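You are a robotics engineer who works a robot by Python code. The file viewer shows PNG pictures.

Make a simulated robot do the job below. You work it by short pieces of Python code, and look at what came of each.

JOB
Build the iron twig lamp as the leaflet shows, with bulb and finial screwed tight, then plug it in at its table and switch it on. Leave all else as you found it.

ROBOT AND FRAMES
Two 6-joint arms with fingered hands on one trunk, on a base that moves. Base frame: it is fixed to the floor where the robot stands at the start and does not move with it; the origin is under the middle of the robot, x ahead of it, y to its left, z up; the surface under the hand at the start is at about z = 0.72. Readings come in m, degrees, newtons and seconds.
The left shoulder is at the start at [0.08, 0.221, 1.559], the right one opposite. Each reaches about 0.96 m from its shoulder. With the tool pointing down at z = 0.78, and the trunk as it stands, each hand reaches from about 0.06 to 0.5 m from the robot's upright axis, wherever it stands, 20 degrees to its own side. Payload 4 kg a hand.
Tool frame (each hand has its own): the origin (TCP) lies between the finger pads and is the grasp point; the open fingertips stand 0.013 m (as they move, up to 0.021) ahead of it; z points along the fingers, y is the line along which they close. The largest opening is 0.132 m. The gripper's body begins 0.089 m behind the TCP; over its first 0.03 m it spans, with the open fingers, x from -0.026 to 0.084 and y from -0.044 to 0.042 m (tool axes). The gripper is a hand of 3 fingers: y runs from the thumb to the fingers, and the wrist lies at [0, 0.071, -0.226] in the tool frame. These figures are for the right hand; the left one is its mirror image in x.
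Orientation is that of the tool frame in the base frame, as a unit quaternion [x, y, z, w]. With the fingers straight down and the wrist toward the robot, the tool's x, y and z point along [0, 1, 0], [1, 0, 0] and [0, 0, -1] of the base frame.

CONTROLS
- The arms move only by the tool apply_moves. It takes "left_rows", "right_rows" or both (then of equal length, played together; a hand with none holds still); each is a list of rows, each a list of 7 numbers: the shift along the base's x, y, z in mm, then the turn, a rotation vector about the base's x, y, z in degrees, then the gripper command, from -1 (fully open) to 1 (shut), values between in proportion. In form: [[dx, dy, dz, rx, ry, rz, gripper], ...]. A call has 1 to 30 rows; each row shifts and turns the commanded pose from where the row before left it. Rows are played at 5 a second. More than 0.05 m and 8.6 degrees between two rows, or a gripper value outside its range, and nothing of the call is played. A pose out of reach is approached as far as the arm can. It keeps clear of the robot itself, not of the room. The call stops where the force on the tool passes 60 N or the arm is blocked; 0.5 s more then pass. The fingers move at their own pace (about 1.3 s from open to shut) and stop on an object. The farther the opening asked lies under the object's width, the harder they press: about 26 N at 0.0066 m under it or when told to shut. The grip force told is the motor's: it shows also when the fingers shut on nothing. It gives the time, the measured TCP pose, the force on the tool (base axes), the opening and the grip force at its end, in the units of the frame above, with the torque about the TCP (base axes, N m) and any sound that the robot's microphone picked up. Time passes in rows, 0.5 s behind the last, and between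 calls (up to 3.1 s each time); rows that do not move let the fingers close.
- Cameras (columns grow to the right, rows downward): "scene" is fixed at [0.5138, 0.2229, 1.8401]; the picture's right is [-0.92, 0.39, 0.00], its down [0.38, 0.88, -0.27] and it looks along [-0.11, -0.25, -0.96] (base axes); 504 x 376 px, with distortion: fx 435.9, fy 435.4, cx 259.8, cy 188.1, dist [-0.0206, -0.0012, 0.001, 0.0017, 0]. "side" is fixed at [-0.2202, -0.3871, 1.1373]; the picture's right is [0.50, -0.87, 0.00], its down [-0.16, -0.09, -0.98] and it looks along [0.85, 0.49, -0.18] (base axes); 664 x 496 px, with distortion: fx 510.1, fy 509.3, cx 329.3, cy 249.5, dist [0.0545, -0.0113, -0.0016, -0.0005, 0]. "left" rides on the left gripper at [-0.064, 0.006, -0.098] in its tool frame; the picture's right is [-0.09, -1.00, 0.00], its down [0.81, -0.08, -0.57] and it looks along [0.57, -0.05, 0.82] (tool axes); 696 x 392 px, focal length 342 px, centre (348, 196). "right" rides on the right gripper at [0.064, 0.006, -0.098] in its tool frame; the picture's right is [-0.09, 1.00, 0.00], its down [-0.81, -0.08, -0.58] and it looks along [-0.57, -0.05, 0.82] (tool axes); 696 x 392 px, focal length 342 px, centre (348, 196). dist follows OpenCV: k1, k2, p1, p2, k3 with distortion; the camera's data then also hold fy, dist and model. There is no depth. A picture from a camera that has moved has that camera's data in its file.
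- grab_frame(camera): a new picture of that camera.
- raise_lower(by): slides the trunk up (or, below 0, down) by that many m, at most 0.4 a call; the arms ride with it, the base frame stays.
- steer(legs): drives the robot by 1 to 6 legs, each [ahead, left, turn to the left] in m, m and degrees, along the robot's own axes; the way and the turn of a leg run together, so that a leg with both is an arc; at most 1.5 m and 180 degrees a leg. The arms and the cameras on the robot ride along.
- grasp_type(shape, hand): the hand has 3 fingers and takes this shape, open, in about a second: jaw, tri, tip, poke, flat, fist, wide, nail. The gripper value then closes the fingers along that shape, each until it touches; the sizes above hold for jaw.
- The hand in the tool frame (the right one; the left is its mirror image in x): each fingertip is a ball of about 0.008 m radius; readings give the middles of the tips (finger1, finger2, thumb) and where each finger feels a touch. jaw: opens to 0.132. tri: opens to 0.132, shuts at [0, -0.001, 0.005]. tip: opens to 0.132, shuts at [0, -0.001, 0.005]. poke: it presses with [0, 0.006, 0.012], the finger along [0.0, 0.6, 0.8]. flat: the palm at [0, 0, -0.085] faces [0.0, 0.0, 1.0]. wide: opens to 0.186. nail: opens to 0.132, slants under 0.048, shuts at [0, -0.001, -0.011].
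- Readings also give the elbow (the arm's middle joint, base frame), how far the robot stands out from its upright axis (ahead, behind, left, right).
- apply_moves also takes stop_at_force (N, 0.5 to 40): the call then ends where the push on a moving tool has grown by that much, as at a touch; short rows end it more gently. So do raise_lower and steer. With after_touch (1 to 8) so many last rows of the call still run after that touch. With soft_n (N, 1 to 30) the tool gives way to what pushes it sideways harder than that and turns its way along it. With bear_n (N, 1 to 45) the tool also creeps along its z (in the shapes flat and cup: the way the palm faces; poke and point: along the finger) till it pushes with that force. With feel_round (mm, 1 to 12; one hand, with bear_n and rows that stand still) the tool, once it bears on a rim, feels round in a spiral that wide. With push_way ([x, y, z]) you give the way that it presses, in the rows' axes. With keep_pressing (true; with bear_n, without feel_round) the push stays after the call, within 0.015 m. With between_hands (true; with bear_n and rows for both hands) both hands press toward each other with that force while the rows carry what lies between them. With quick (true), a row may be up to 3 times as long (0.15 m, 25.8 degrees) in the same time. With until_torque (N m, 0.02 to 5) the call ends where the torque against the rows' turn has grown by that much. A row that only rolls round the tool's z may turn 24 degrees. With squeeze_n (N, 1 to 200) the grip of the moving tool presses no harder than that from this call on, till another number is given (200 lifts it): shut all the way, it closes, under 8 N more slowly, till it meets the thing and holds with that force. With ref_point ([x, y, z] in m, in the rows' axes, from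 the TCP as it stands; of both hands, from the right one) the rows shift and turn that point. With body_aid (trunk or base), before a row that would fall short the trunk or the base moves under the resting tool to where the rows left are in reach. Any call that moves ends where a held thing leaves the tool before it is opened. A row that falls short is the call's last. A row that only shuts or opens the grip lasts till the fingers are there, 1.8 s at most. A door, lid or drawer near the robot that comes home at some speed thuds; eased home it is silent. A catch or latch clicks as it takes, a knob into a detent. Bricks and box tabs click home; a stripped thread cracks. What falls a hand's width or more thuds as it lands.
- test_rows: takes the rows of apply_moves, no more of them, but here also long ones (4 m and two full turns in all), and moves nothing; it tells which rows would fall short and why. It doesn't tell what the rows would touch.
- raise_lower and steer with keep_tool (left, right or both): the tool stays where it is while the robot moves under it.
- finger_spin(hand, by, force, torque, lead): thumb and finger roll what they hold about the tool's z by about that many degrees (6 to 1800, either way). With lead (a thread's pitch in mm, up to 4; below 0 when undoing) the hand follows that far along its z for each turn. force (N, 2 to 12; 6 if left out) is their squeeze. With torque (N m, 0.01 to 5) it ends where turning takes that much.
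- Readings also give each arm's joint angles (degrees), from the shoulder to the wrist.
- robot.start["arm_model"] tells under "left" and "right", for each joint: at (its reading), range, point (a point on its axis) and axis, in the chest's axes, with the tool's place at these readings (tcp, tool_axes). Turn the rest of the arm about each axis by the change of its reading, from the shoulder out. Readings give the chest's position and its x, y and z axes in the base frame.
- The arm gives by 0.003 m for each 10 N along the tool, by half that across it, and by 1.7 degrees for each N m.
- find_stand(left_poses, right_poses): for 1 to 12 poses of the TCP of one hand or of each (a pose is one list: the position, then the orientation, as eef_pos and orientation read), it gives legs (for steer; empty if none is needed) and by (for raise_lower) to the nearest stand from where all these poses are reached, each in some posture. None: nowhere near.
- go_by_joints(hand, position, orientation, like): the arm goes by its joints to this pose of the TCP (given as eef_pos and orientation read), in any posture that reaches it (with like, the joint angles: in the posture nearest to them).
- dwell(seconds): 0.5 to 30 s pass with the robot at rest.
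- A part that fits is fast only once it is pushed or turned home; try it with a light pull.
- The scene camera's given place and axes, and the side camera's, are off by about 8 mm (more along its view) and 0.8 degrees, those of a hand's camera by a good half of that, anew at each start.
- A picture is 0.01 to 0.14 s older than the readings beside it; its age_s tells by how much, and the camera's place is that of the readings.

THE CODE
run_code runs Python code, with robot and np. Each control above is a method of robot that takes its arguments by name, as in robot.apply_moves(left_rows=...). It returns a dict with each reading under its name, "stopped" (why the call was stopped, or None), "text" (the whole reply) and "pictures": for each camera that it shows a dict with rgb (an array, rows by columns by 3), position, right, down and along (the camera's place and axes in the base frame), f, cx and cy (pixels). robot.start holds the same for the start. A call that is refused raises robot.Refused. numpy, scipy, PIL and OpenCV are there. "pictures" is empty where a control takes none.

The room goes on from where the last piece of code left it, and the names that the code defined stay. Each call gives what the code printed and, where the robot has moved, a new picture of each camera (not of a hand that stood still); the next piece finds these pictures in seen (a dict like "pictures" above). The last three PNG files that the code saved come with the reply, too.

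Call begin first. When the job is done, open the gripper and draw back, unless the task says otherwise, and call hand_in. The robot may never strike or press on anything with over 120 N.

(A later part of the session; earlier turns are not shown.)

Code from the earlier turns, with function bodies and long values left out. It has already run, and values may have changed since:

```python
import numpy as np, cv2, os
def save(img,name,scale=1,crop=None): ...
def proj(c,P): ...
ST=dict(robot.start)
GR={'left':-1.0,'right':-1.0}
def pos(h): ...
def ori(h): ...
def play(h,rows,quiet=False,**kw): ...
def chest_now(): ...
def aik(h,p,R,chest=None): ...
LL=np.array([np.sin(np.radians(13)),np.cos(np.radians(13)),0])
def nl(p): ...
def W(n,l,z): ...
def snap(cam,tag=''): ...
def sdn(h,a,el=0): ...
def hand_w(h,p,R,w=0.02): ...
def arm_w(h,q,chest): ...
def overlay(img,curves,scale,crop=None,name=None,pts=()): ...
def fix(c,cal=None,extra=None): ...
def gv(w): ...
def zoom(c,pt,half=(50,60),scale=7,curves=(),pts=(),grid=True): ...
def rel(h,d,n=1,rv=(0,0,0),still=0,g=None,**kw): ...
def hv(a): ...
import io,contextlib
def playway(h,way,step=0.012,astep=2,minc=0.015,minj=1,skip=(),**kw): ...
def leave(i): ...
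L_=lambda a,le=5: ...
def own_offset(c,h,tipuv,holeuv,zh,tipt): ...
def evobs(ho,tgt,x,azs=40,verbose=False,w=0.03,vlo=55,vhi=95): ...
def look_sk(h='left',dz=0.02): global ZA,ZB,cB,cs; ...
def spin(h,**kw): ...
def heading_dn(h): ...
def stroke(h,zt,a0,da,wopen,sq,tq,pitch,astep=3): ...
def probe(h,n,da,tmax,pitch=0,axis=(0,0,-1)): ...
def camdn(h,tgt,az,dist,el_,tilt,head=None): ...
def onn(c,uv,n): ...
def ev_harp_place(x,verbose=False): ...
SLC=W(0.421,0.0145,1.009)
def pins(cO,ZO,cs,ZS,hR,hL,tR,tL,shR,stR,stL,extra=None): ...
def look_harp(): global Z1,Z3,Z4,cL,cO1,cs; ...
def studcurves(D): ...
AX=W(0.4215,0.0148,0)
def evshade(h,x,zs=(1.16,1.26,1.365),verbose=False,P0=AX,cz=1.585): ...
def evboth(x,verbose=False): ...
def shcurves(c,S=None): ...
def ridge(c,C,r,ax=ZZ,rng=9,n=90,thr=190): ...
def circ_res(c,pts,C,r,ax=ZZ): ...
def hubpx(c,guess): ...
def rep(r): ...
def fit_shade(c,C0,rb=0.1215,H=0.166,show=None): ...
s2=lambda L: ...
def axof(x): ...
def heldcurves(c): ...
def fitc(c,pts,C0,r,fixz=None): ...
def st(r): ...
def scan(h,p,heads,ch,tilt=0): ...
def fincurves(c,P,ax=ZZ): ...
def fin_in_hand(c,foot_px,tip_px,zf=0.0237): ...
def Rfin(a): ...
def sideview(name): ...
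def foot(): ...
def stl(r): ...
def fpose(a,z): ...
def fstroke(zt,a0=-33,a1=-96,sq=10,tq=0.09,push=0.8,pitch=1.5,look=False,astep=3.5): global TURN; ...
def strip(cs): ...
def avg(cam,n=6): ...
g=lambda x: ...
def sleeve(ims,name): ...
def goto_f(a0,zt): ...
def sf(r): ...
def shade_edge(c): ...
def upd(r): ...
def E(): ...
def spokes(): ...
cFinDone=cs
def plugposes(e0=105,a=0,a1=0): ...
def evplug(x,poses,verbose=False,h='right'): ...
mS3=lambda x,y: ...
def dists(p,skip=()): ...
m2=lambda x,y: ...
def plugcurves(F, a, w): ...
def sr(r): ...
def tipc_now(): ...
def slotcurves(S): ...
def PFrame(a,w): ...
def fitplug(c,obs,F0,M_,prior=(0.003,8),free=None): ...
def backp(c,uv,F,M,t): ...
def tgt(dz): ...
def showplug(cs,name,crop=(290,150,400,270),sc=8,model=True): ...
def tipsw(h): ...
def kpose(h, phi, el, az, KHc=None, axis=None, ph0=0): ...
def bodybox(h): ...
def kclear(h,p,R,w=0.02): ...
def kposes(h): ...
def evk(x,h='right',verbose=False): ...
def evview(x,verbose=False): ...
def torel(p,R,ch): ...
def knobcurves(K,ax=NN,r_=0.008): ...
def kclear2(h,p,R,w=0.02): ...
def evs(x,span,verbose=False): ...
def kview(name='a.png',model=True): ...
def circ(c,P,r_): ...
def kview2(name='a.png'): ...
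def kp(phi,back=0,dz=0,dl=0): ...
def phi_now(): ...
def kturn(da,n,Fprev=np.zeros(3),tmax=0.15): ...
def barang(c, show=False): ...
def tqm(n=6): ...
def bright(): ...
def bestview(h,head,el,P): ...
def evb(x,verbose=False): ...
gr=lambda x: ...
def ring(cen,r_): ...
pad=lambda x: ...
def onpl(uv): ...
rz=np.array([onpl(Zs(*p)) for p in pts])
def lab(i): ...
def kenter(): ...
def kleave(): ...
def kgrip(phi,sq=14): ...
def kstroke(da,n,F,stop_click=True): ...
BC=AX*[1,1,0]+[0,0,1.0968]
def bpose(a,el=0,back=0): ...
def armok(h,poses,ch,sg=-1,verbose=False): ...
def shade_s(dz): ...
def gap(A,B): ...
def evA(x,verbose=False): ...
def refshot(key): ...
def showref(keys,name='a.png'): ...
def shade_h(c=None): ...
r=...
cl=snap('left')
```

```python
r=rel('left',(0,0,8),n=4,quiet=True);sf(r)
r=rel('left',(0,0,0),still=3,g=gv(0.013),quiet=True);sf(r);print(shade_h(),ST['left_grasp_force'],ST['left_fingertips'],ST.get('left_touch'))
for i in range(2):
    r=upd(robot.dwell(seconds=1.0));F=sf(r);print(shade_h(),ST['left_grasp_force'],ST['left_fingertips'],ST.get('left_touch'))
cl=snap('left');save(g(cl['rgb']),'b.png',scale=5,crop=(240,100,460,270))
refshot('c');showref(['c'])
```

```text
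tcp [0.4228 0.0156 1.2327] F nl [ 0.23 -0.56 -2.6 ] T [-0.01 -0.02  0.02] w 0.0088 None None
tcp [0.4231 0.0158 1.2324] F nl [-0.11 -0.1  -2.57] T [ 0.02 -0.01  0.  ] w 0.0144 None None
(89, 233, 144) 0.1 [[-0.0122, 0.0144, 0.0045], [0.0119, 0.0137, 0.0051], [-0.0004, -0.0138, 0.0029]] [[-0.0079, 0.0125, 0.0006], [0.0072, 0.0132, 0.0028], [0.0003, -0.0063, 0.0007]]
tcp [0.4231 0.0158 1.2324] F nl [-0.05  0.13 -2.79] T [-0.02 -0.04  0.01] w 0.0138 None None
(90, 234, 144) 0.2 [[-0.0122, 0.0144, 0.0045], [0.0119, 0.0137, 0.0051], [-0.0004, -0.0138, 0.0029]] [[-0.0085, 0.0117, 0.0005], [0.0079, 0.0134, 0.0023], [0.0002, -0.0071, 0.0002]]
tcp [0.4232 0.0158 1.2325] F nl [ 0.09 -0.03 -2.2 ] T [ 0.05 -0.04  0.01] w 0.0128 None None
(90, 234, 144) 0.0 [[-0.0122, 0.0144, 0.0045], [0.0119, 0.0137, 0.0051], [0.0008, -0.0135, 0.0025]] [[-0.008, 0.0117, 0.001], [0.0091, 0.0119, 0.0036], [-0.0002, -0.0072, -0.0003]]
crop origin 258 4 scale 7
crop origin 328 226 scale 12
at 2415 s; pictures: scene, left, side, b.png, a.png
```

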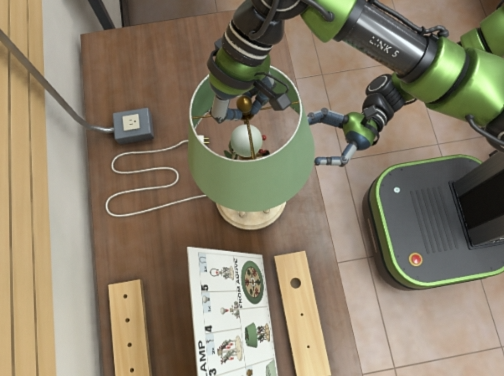

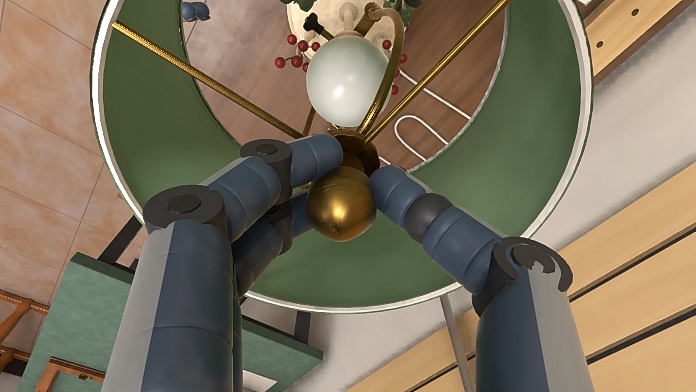

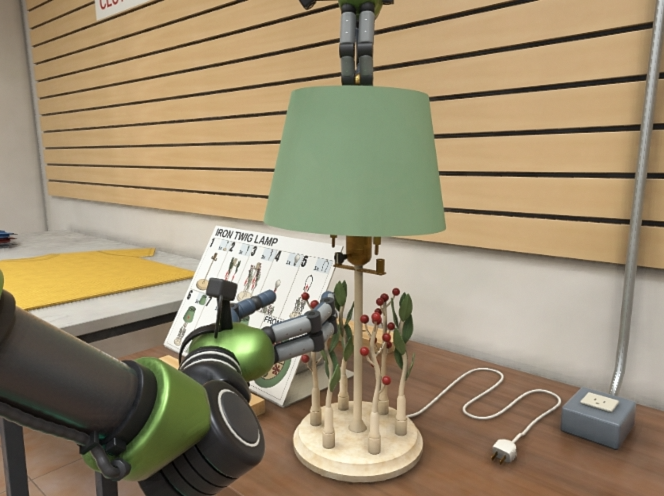

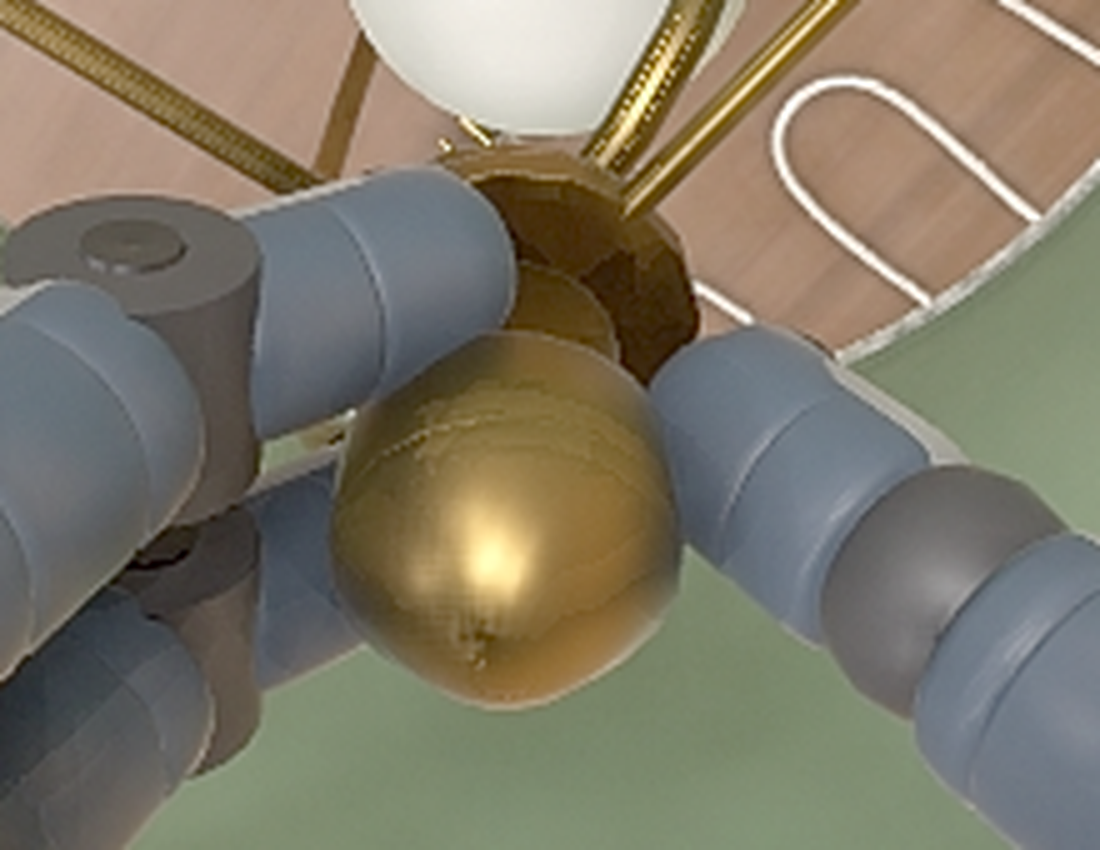

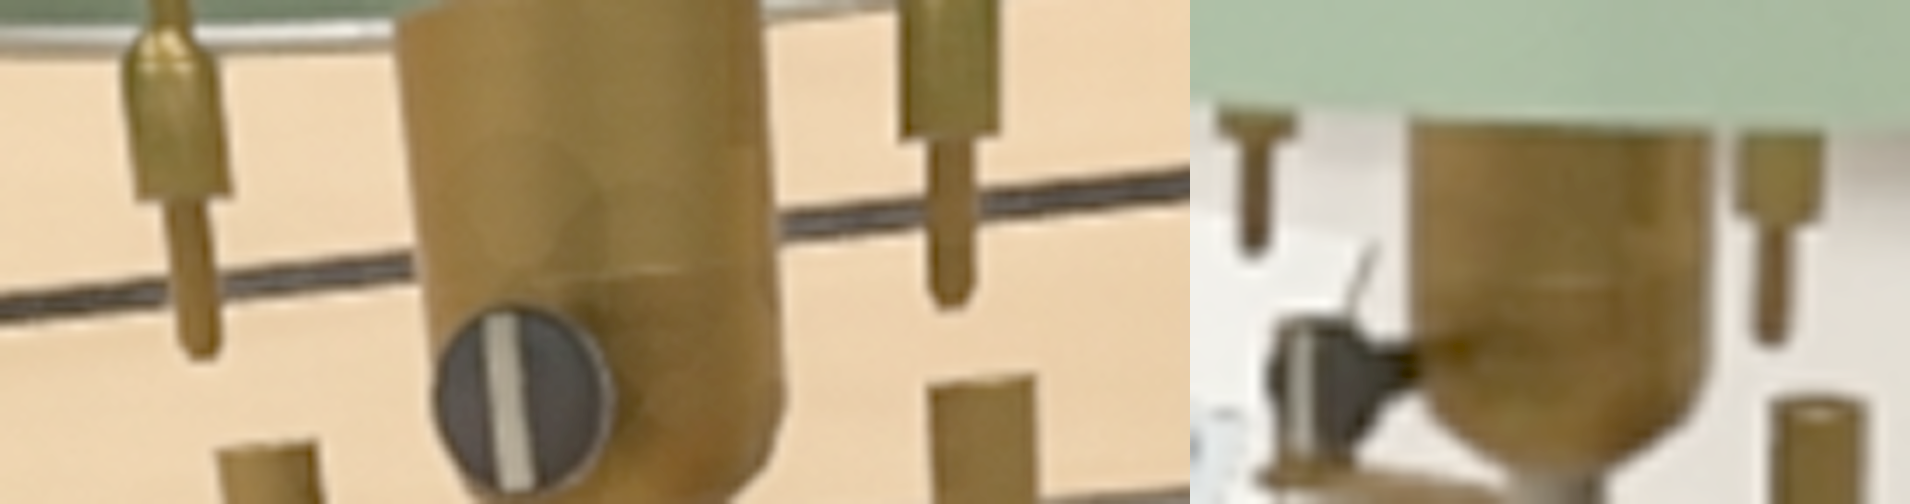

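```python
ims=[]
for i in range(6):
    r=upd(robot.dwell(seconds=0.5+0.13*i));c=snap('side');c2=snap('right')
    a,_=zoom(c2,SLC+[0,0,0.02],(85,24),5);b,_=zoom(c,SLC+[0,0,0.016],(30,12),10);ims.append(np.hstack([g(a),g(b)]))
save(np.vstack(ims),'a.png');print(ST['clock'],ST['left_width'],ST['left_grasp_force'],shade_h())
```

```text
crop origin 257 4 scale 5
crop origin 328 230 scale 10
crop origin 257 4 scale 5
crop origin 328 230 scale 10
crop origin 257 4 scale 5
crop origin 328 230 scale 10
crop origin 257 4 scale 5
crop origin 328 230 scale 10
crop origin 257 4 scale 5
crop origin 328 230 scale 10
crop origin 257 4 scale 5
crop origin 328 230 scale 10
2420.2 0.0127 0.1 (91, 237, 146)
at 2420 s; pictures: scene, side, a.png
```

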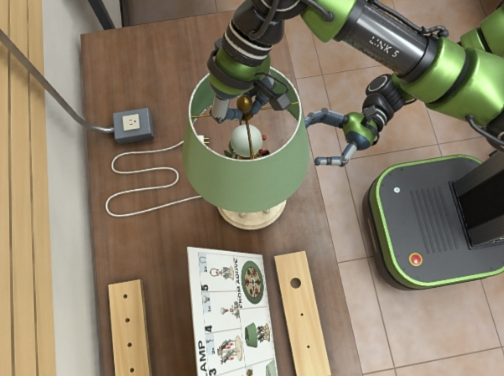

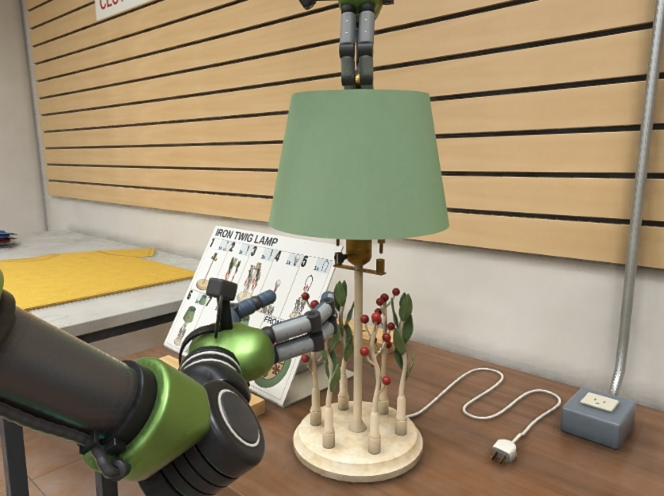

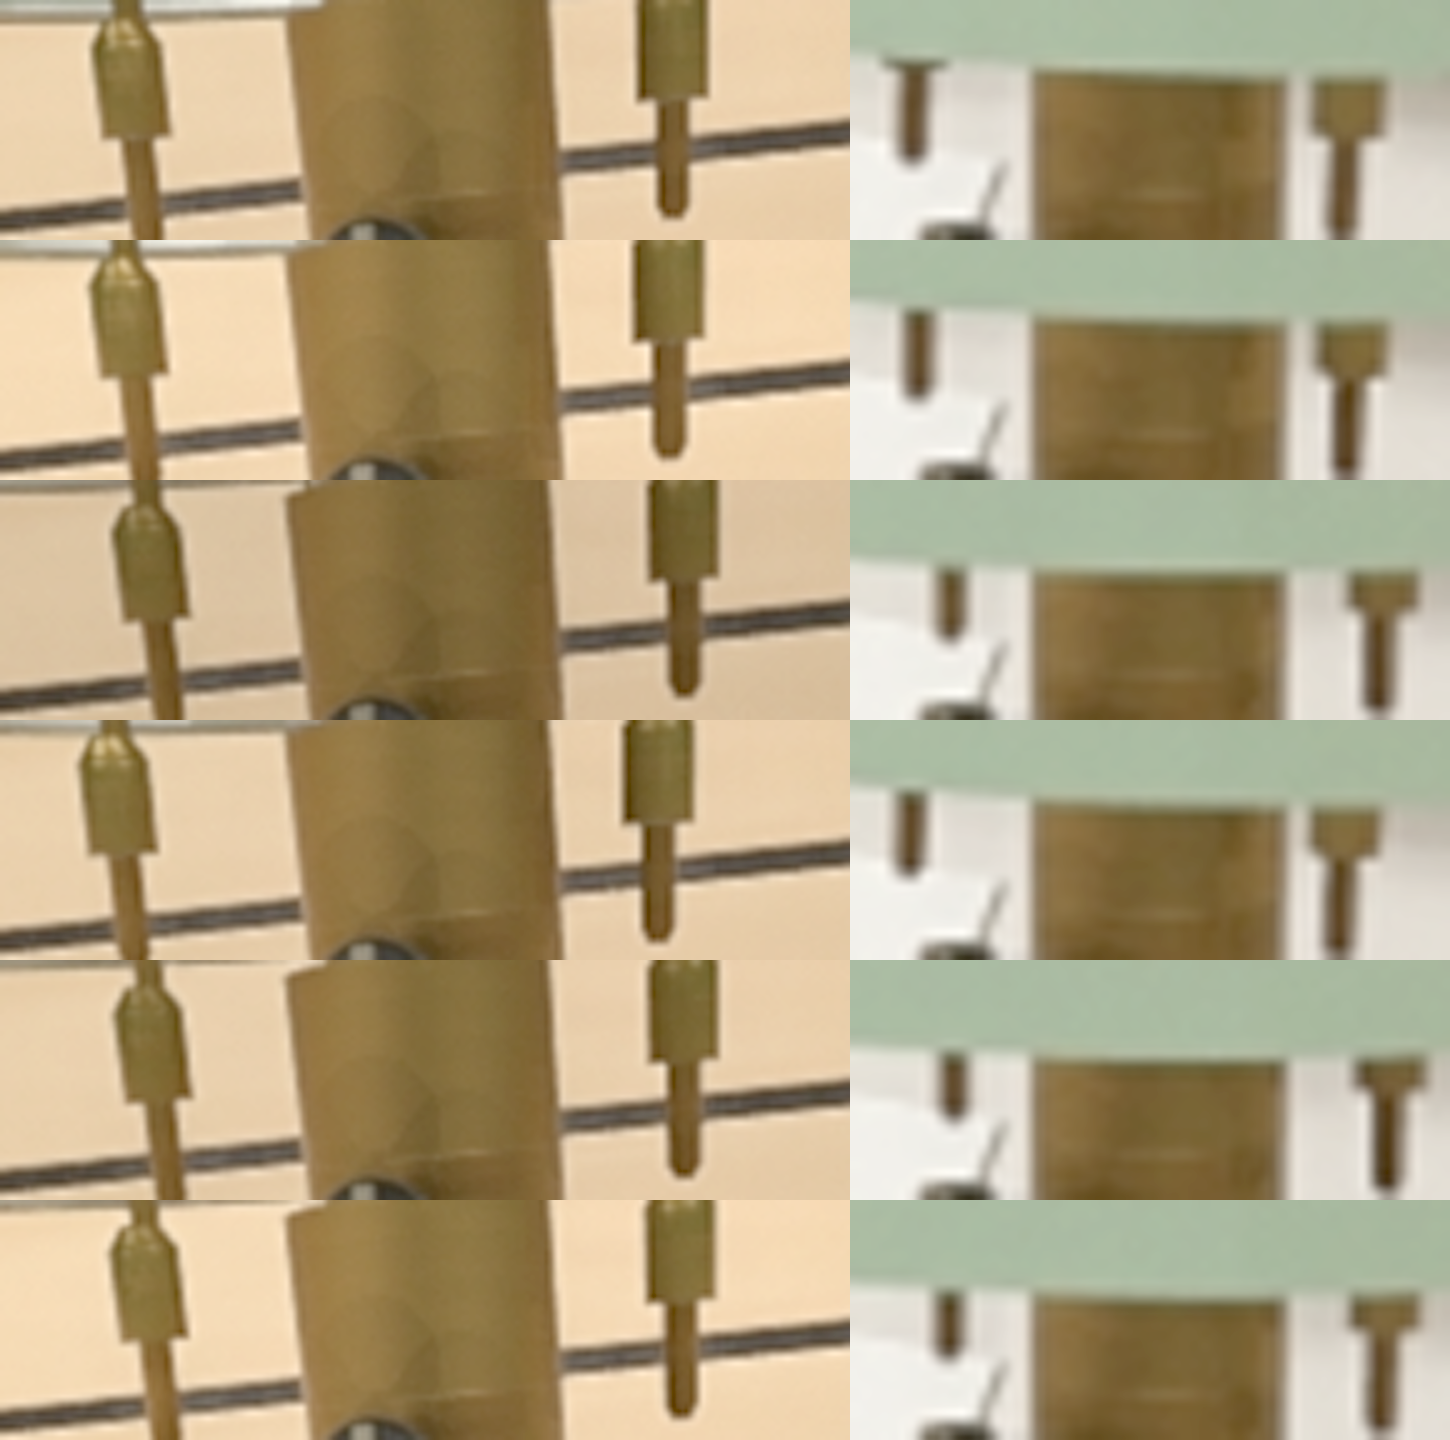

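```python
r=rel('left',(0,0,0),still=3,g=1,squeeze_n=3,quiet=True);sf(r);print(shade_h(),ST['left_grasp_force'],ST['left_fingertips'],ST.get('left_touch'))
def swing(n=5):
    ims=[]
    for i in range(n):
        r=upd(robot.dwell(seconds=0.5+0.13*i));c=snap('side');c2=snap('right')
        with contextlib.redirect_stdout(io.StringIO()):
            a,_=zoom(c2,SLC+[0,0,0.014],(85,24),5);b,_=zoom(c,SLC+[0,0,0.012],(30,12),10)
        ims.append(np.hstack([g(a),g(b)]))
    save(np.vstack(ims),'a.png');print(ST['clock'],ST['left_width'],ST['left_grasp_force'],shade_h(c))
swing()
```

```text
tcp [0.4219 0.0163 1.234 ] F nl [0.06 0.04 0.01] T [-0.02 -0.03  0.04] w 0.0112 None None
(90, 235, 145) 2.8 [[-0.0119, 0.0127, 0.0053], [0.0118, 0.0128, 0.0054], [-0.0002, -0.0125, 0.0038]] [[-0.008, 0.0107, 0.0016], [0.0077, 0.0127, 0.0053], [-0.0001, -0.007, -0.0007]]
2425.7 0.011 3.5 (90, 235, 145)
at 2426 s; pictures: scene, side, a.png
```

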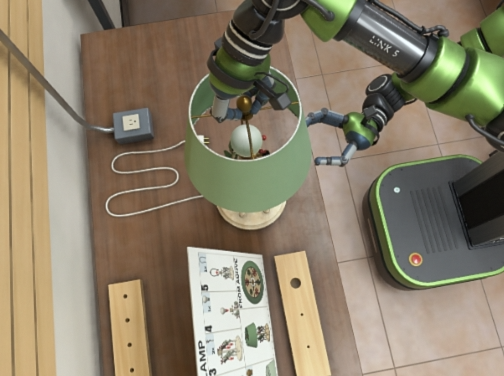

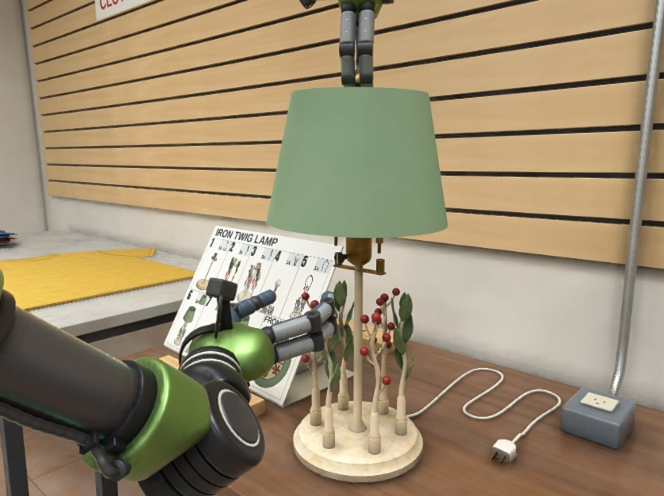

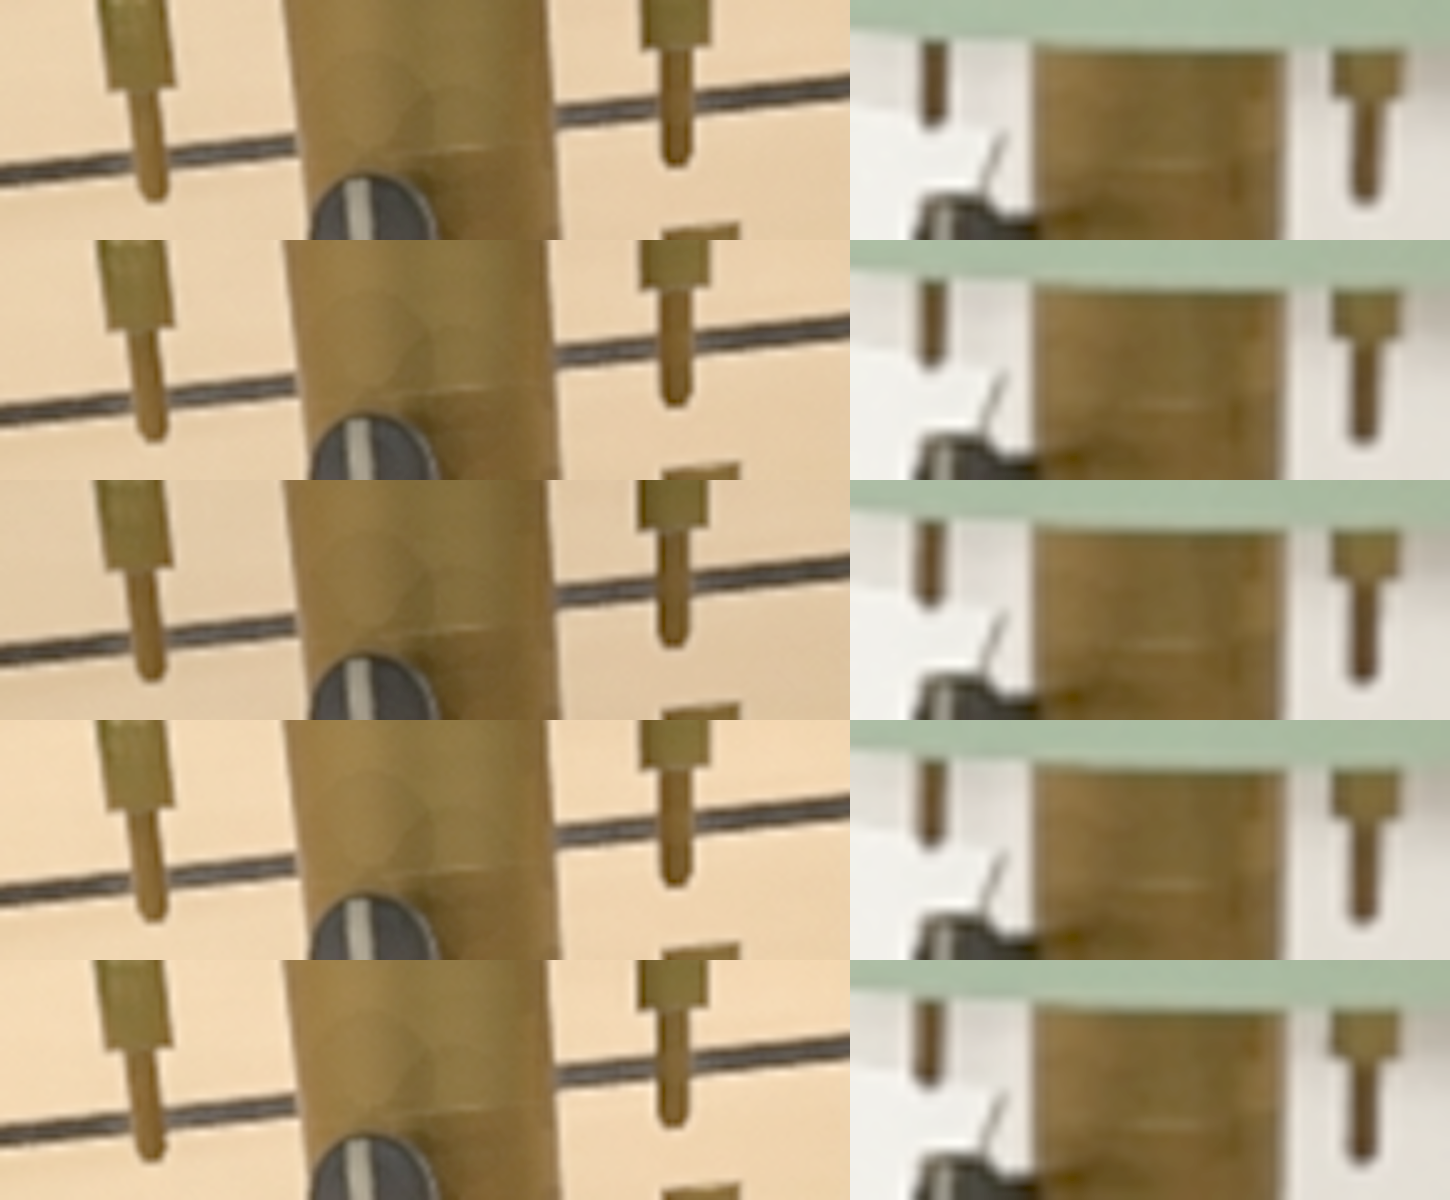

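```python
r=rel('left',np.array(W(0,-0.003,0))*1000,n=3,still=3,quiet=True);sf(r)
refshot('d')
r=rel('left',(0,0,50),n=14,still=1,quiet=True,stop_at_force=2.0);sf(r)
c1=snap('right');s1=snap('side')
a,_=zoom(s1,SLC+[0,0,0.06],(45,35),10)
showref(['d']);save(g(a),'b.png');print(shade_h(s1))
```

```text
tcp [0.4225 0.0129 1.235 ] F nl [-0.07  0.03 -0.22] T [-0.04 -0.01  0.  ] w 0.011 None None
tcp [0.4224 0.0131 1.2354] F nl [ 0.34  0.28 -2.5 ] T [ 0.03  0.01 -0.03] w 0.0107 stopped None
crop origin 314 175 scale 10
crop origin 258 4 scale 7
crop origin 328 226 scale 12
(89, 235, 146)
at 2428 s; pictures: scene, left, side, a.png, b.png
```

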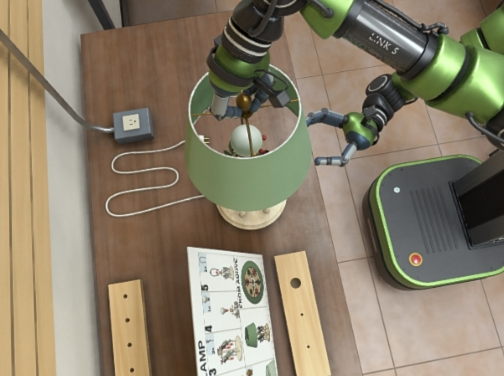

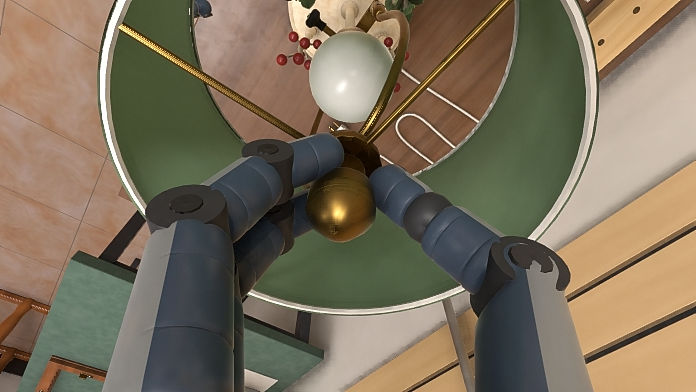

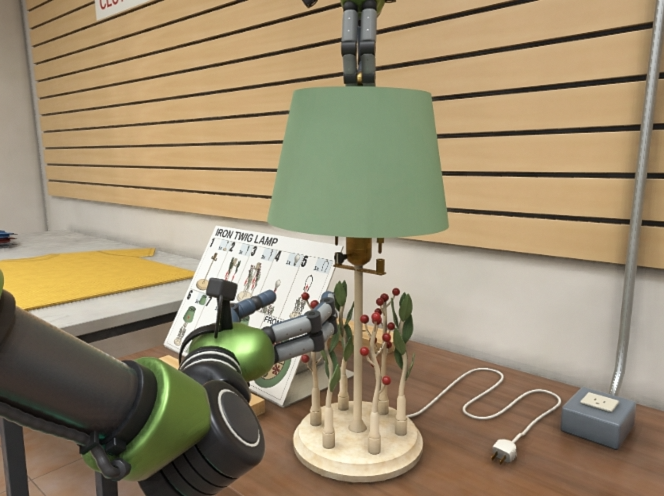

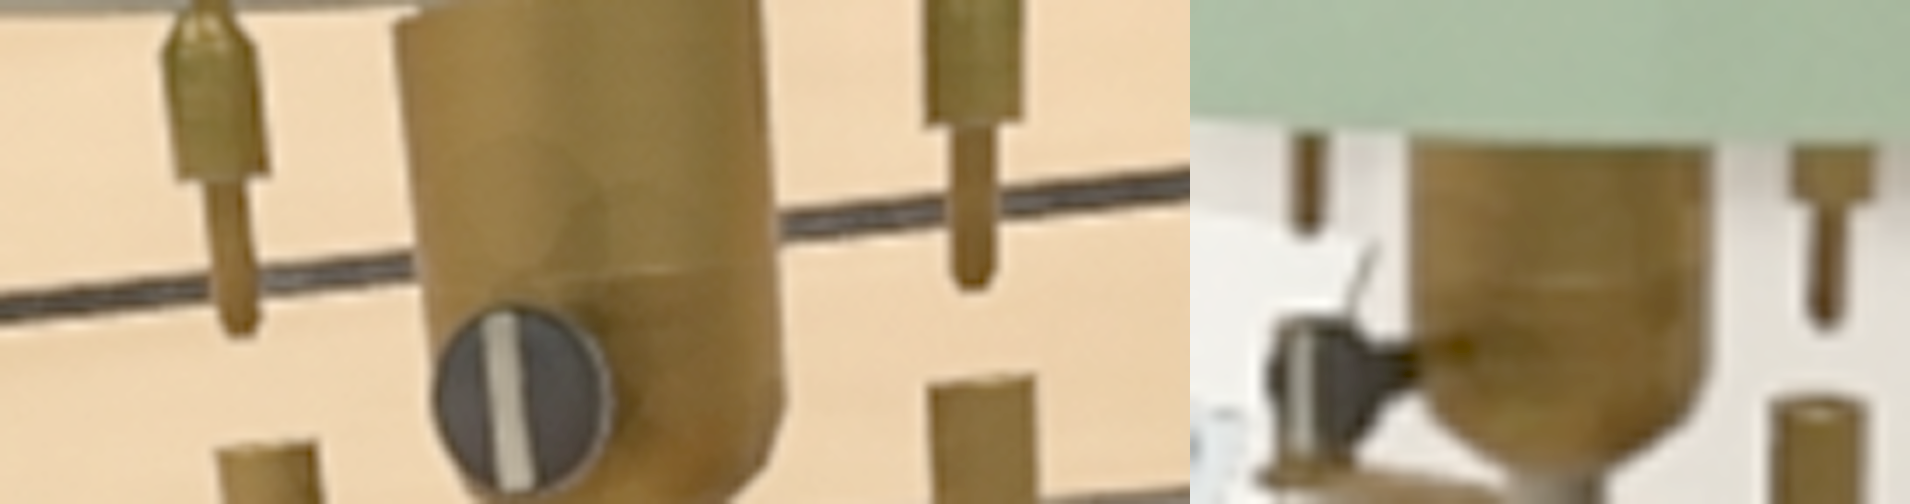

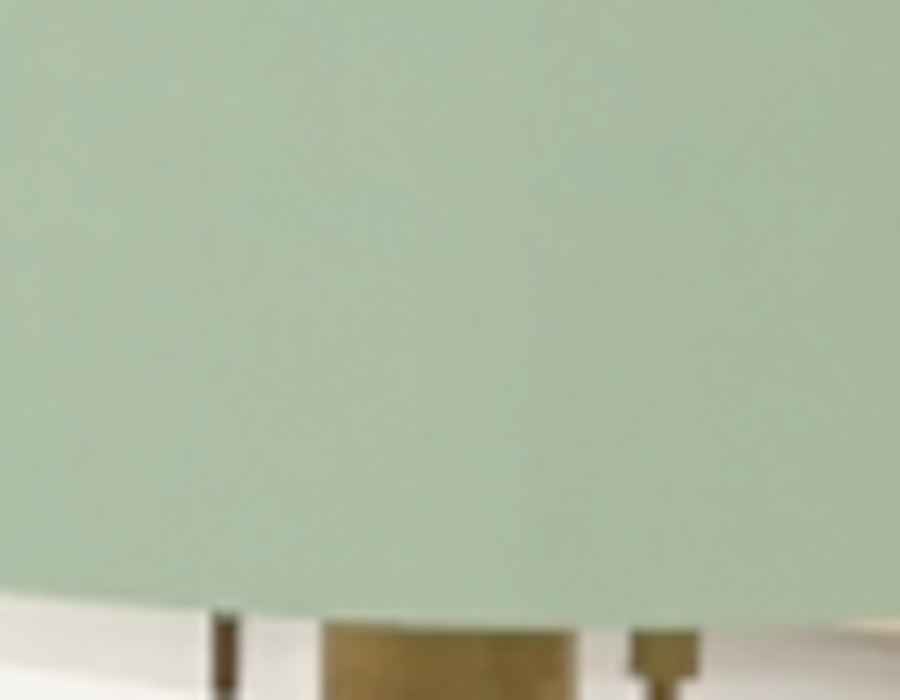

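```python
pD=pos('left')
for k in range(3):
    e=(pD-pos('left'))*1000;e[2]=56
    r=rel('left',e,n=14,quiet=True,stop_at_force=4.0);sf(r)
    if r['stopped']: break
r=rel('left',(0,0,0),still=3,quiet=True);sf(r)
print(shade_h(),ST['left_fingertips'],ST['left_joint angles'],ST['chest position'])
```

```text
tcp [0.4221 0.0121 1.2908] F nl [-1.18  0.65 -3.  ] T [-0.02 -0.01 -0.03] w 0.0106 None None
tcp [0.4231 0.0136 1.3463] F nl [ 0.26 -0.25 -3.2 ] T [0.03 0.01 0.  ] w 0.0106 None None
tcp [0.4217 0.0136 1.4024] F nl [ 0.02 -0.51 -2.2 ] T [-0.01 -0.02  0.01] w 0.0106 None None
tcp [0.4218 0.0136 1.4023] F nl [ 0.12  0.09 -2.48] T [-0.01 -0.   -0.01] w 0.0106 None None
(0, 98, 98) [[-0.0119, 0.0127, 0.0053], [0.0118, 0.0128, 0.0054], [-0.0002, -0.0125, 0.0038]] [-30.5, 68.6, 0.0, 57.7, -35.8, -102.4, -132.6] [-0.2603, 0.1569, 1.5594]
at 2439 s; pictures: scene, left, side
```

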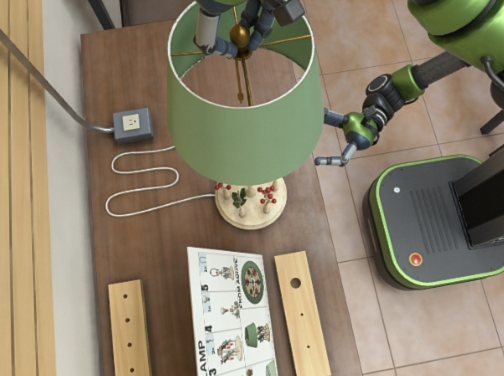

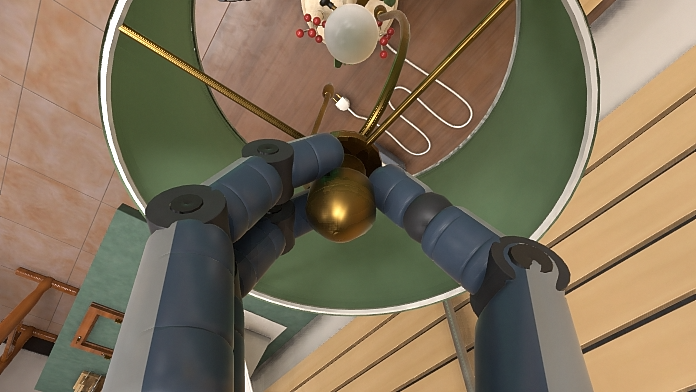

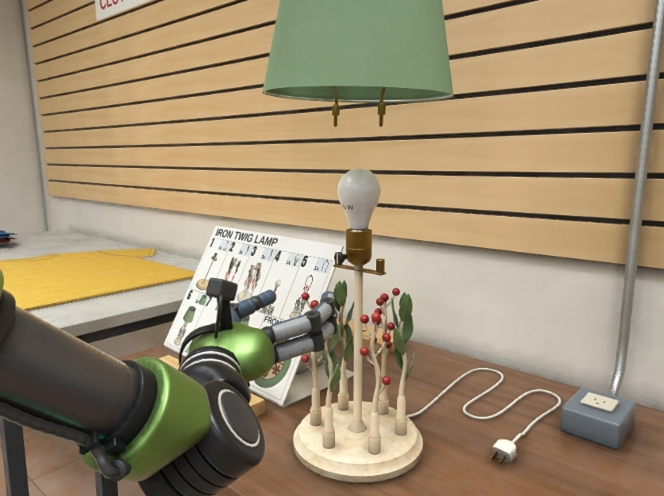

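```python
cLab0=snap('side')
SKP=('lshade','lharp','finial','lbulb')
UN=np.vstack([shade_s(0.19),[[*(AX*[1,1,0]+s_*0.038*LL+[0,0,z]),0.006] for s_ in (1,-1) for z in (1.183,1.195,1.21)]])
def ungap(way,w):
    return min(min(gap(hand_w('right',p,R,w),UN),gap(arm_w('right',[q for q in aik('right',p,R) if q[5]<0][0],chest_now()),UN)) for p,R in way)
GR['right']=gv(0.09)
way=[(W(0.24,-0.04,1.03),sdn('right',18,-5)),bpose(28,0,0.16),bpose(28,0,0.08),bpose(28,0,0.03)]
print(ungap(way+[bpose(28),bpose(0)],0.09))
rel('right',(0,0,0),still=2,quiet=True)
playway('right',way,step=0.012,astep=2,minc=0.02,skip=SKP,stop_at_force=3)
r=rel('right',(0,0,0),still=2,quiet=True);sr(r);sf(r)
c=snap('right');im,_=zoom(c,BC,(150,110),4.5,curves=[circ(c,BC,0.03)]);save(g(im),'a.png')
```

```text
0.03440066224802488
  -> [ 0.391 -0.001  1.097] q [  5.  12.   0.  67.  93. -74. -12.] jm 34 jump 2 | body 0.101 ('head', 1) | fing 0.049 ('head', 17)
  clear 0.053 jm 17
right pos [ 0.3807 -0.0895  1.0969] F [0.3, 0.2, -0.2] T [-0.02, 0.0, 0.0] w 0.0906 gf 0.0 q [5.4, 10.9, 0.0, 68.5, 93.4, -73.9, -11.5] stopped: None
tcp [ 0.391  -0.0016  1.0969] F nl [0.03 0.09 0.19] T [-0.04 -0.03  0.  ] w 0.0906 0.0 None
tcp [0.4219 0.0135 1.4022] F nl [-0.12 -0.44 -2.42] T [-0.   -0.03  0.01] w 0.0102 None None
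crop origin 189 24 scale 4.5
at 2453 s; pictures: scene, right, side, a.png
```

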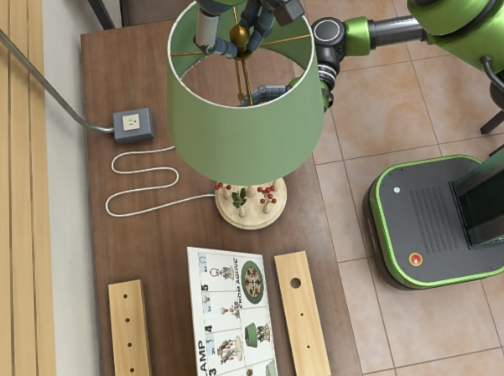

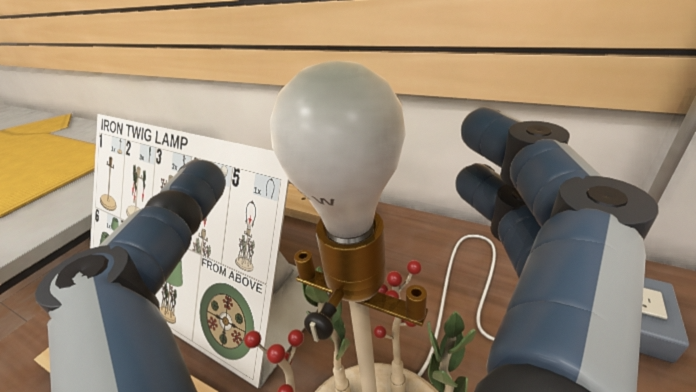

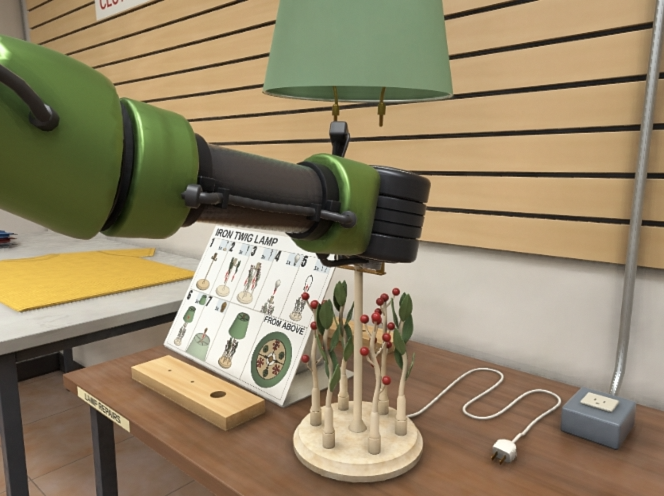

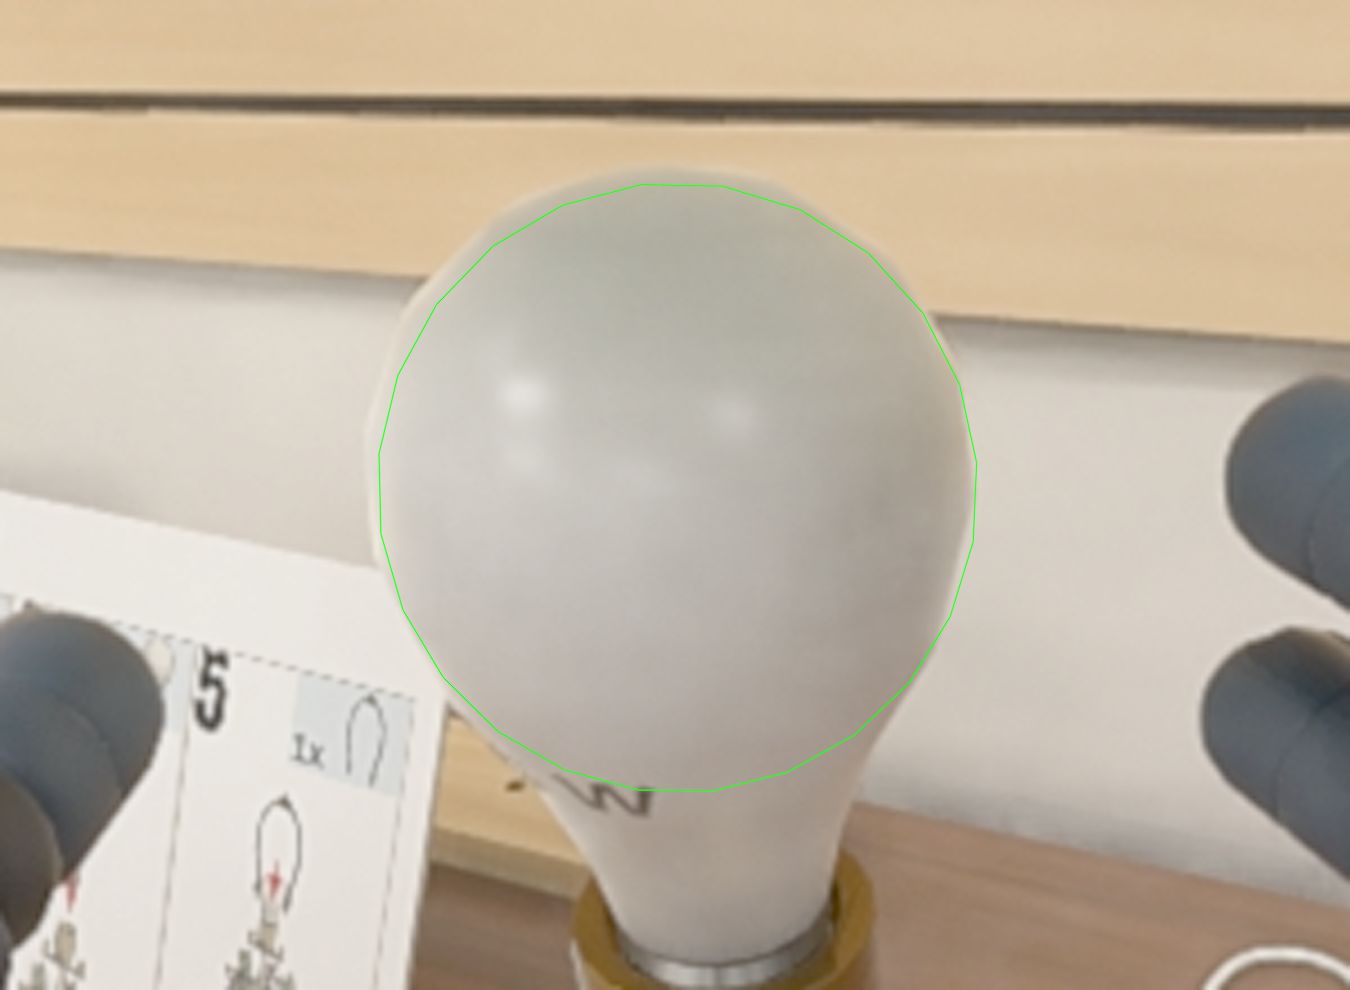

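```python
BC=AX*[1,1,0]+[0,0,1.0968]+0.0005*LL
playway('right',[bpose(28)],step=0.005,minc=0.01,skip=SKP,stop_at_force=3)
r=rel('right',(0,0,0),still=2,quiet=True);sr(r)
cb0=snap('right')
r=rel('right',(0,0,0),still=8,g=1,squeeze_n=7,quiet=True);F=sr(r)
r=rel('right',np.where(np.abs(F)>0.7,F,0)*0.2,still=3,g=1,squeeze_n=14,quiet=True);F=sr(r)
print(np.round(tipsw('right')-nl(BC),4),ST.get('right_touch'))
def rhead(): z=nl(ori('right')[:,2]);return float(np.degrees(np.arctan2(z[1],z[0])))
def btq(n=4):
    o=[]
    for i in range(n):
        r=upd(robot.dwell(seconds=0.5));F=np.array(r['right_mean force']);Tq=np.array(r['right_torque'])+np.cross(pos('right')-BC,F);o.append(Tq[2])
    return float(np.mean(o)),F
def labelview(c):
    cf=fix(c);A=np.linspace(130,230,201);Z=np.linspace(1.082,1.066,65);rr=np.interp(Z,rz[::-1,1],rz[::-1,0])
    P=np.array([[AX*[1,1,0]+r_*hv(a)+[0,0,z] for a in A] for z,r_ in zip(Z,rr)])
    uv=proj(cf,P.reshape(-1,3)).reshape(len(Z),len(A),2).astype(np.float32)
    return cv2.remap(np.ascontiguousarray(c['rgb']),uv[...,0],uv[...,1],cv2.INTER_CUBIC)
def bturn(da,F):
    sh=np.where(np.abs(F)>0.7,F,0)*0.2;k=int(np.ceil(abs(da)/2))
    r=play('right',[[*(sh/k),0,0,-da/k,1]]*k,quiet=True,ref_point=[float(v) for v in BC-pos('right')])
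    t,F=btq(3);print('head %.1f tq %.3f'%(rhead(),t),'F',np.round(nl(F),1),'w',ST['right_width'],ST['right_grasp_force'],r['stopped']);return t,F
print(rhead(),btq())
cbs=[snap('right')]
for i in range(5):
    t,F=bturn(1.0,F);cbs.append(snap('right'))
    if t>0.3 or np.linalg.norm(F[:2])>3.5: break
save(np.hstack([overlay(g(c['rgb']).astype(np.uint8),[],2.2,(270,160,410,330)) for c in cbs]),'a.png')
```

```text
-> [0.418 0.013 1.097] q [  3.  16.   0.  61.  94. -72. -14.] jm 41 jump 4 | body 0.079 ('head', 1) | fing 0.040 ('head', 20)
  clear 0.044 jm 41
right pos [ 0.4101 -0.0802  1.0974] F [0.5, -0.8, 0.4] T [-0.01, 0.0, 0.0] w 0.0906 gf 0.0 q [3.3, 15.5, 0.0, 62.6, 93.8, -72.2, -12.4] stopped: None
tcp [0.4177 0.0138 1.0974] F nl [-0.04 -0.07 -0.04] T [ 0.02  0.01 -0.01] w 0.0906 0.0 None
tcp [0.4178 0.0142 1.0973] F nl [0.26 0.5  0.  ] T [ 0.01 -0.01 -0.03] w 0.0529 7.2 None
tcp [0.418  0.0142 1.0972] F nl [ 0.57  0.77 -0.23] T [-0.06 -0.09  0.04] w 0.0521 14.0 None
[[ 0.0176 -0.0289  0.0127]
 [ 0.0159 -0.027  -0.0119]
 [-0.0171  0.0327  0.0006]] [[0.0104, 0.0285, 0.0039], [-0.01, 0.0259, 0.0043], [0.0022, -0.0305, 0.0046]]
28.194974188505114 (0.014831257945878702, array([ 0.8 ,  0.92, -0.18]))
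head 27.6 tq 0.117 F [ 0.6  0.2 -0.1] w 0.0521 13.8 None
head 26.6 tq 0.196 F [0.4 0.1 0.6] w 0.0521 13.9 None
head 25.8 tq 0.241 F [ 2.2 -0.3 -0.4] w 0.0522 14.0 None
head 24.9 tq 0.326 F [ 1.9  1.4 -0.1] w 0.0521 13.9 None
at 2470 s; pictures: scene, right, side, a.png
```

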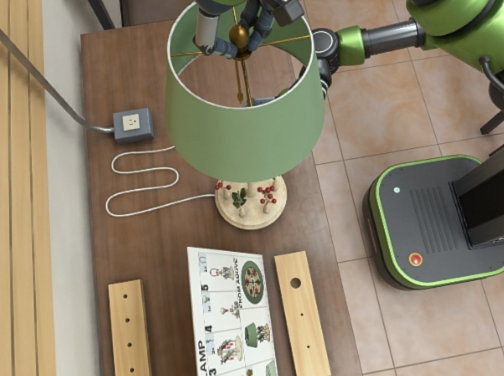

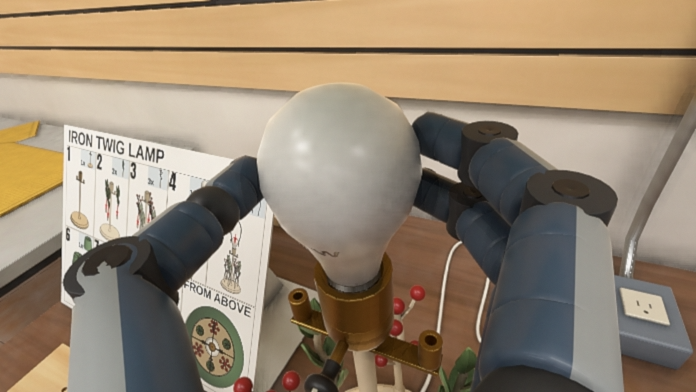

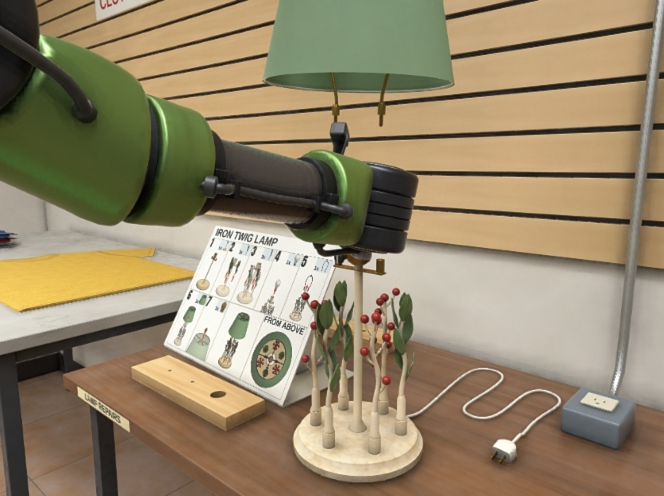

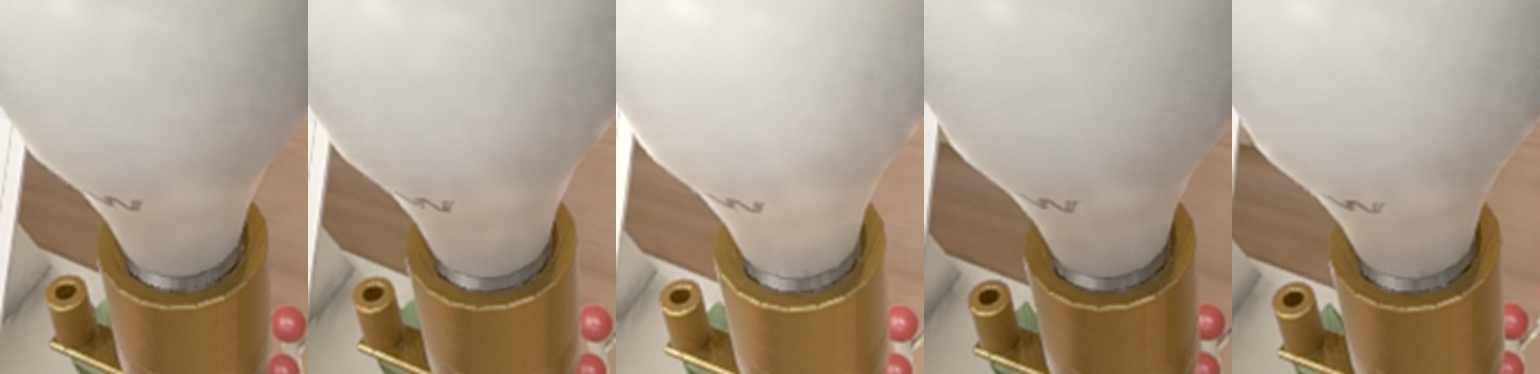

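```python
import inspect
r=rel('left',(0,0,0),still=3,g=gv(0.013))
c=snap('side');print(shade_h(c))
c2=snap('right')
save(g(c['rgb']),'a.png',1.5);save(g(c2['rgb']),'b.png',1.5)
print(btq(3))
```

```text
left pos [ 0.4134 -0.0813  1.4018] F [-0.6, -0.3, -2.2] T [-0.03, -0.03, -0.04] w 0.0139 gf 0.1 q [-30.6, 68.3, 0.0, 58.4, -35.9, -102.6, -132.7] stopped: None
(0, 97, 97)
(0.3302647469032496, array([2.11, 1.01, 0.18]))
at 2474 s; pictures: scene, side, a.png, b.png
```

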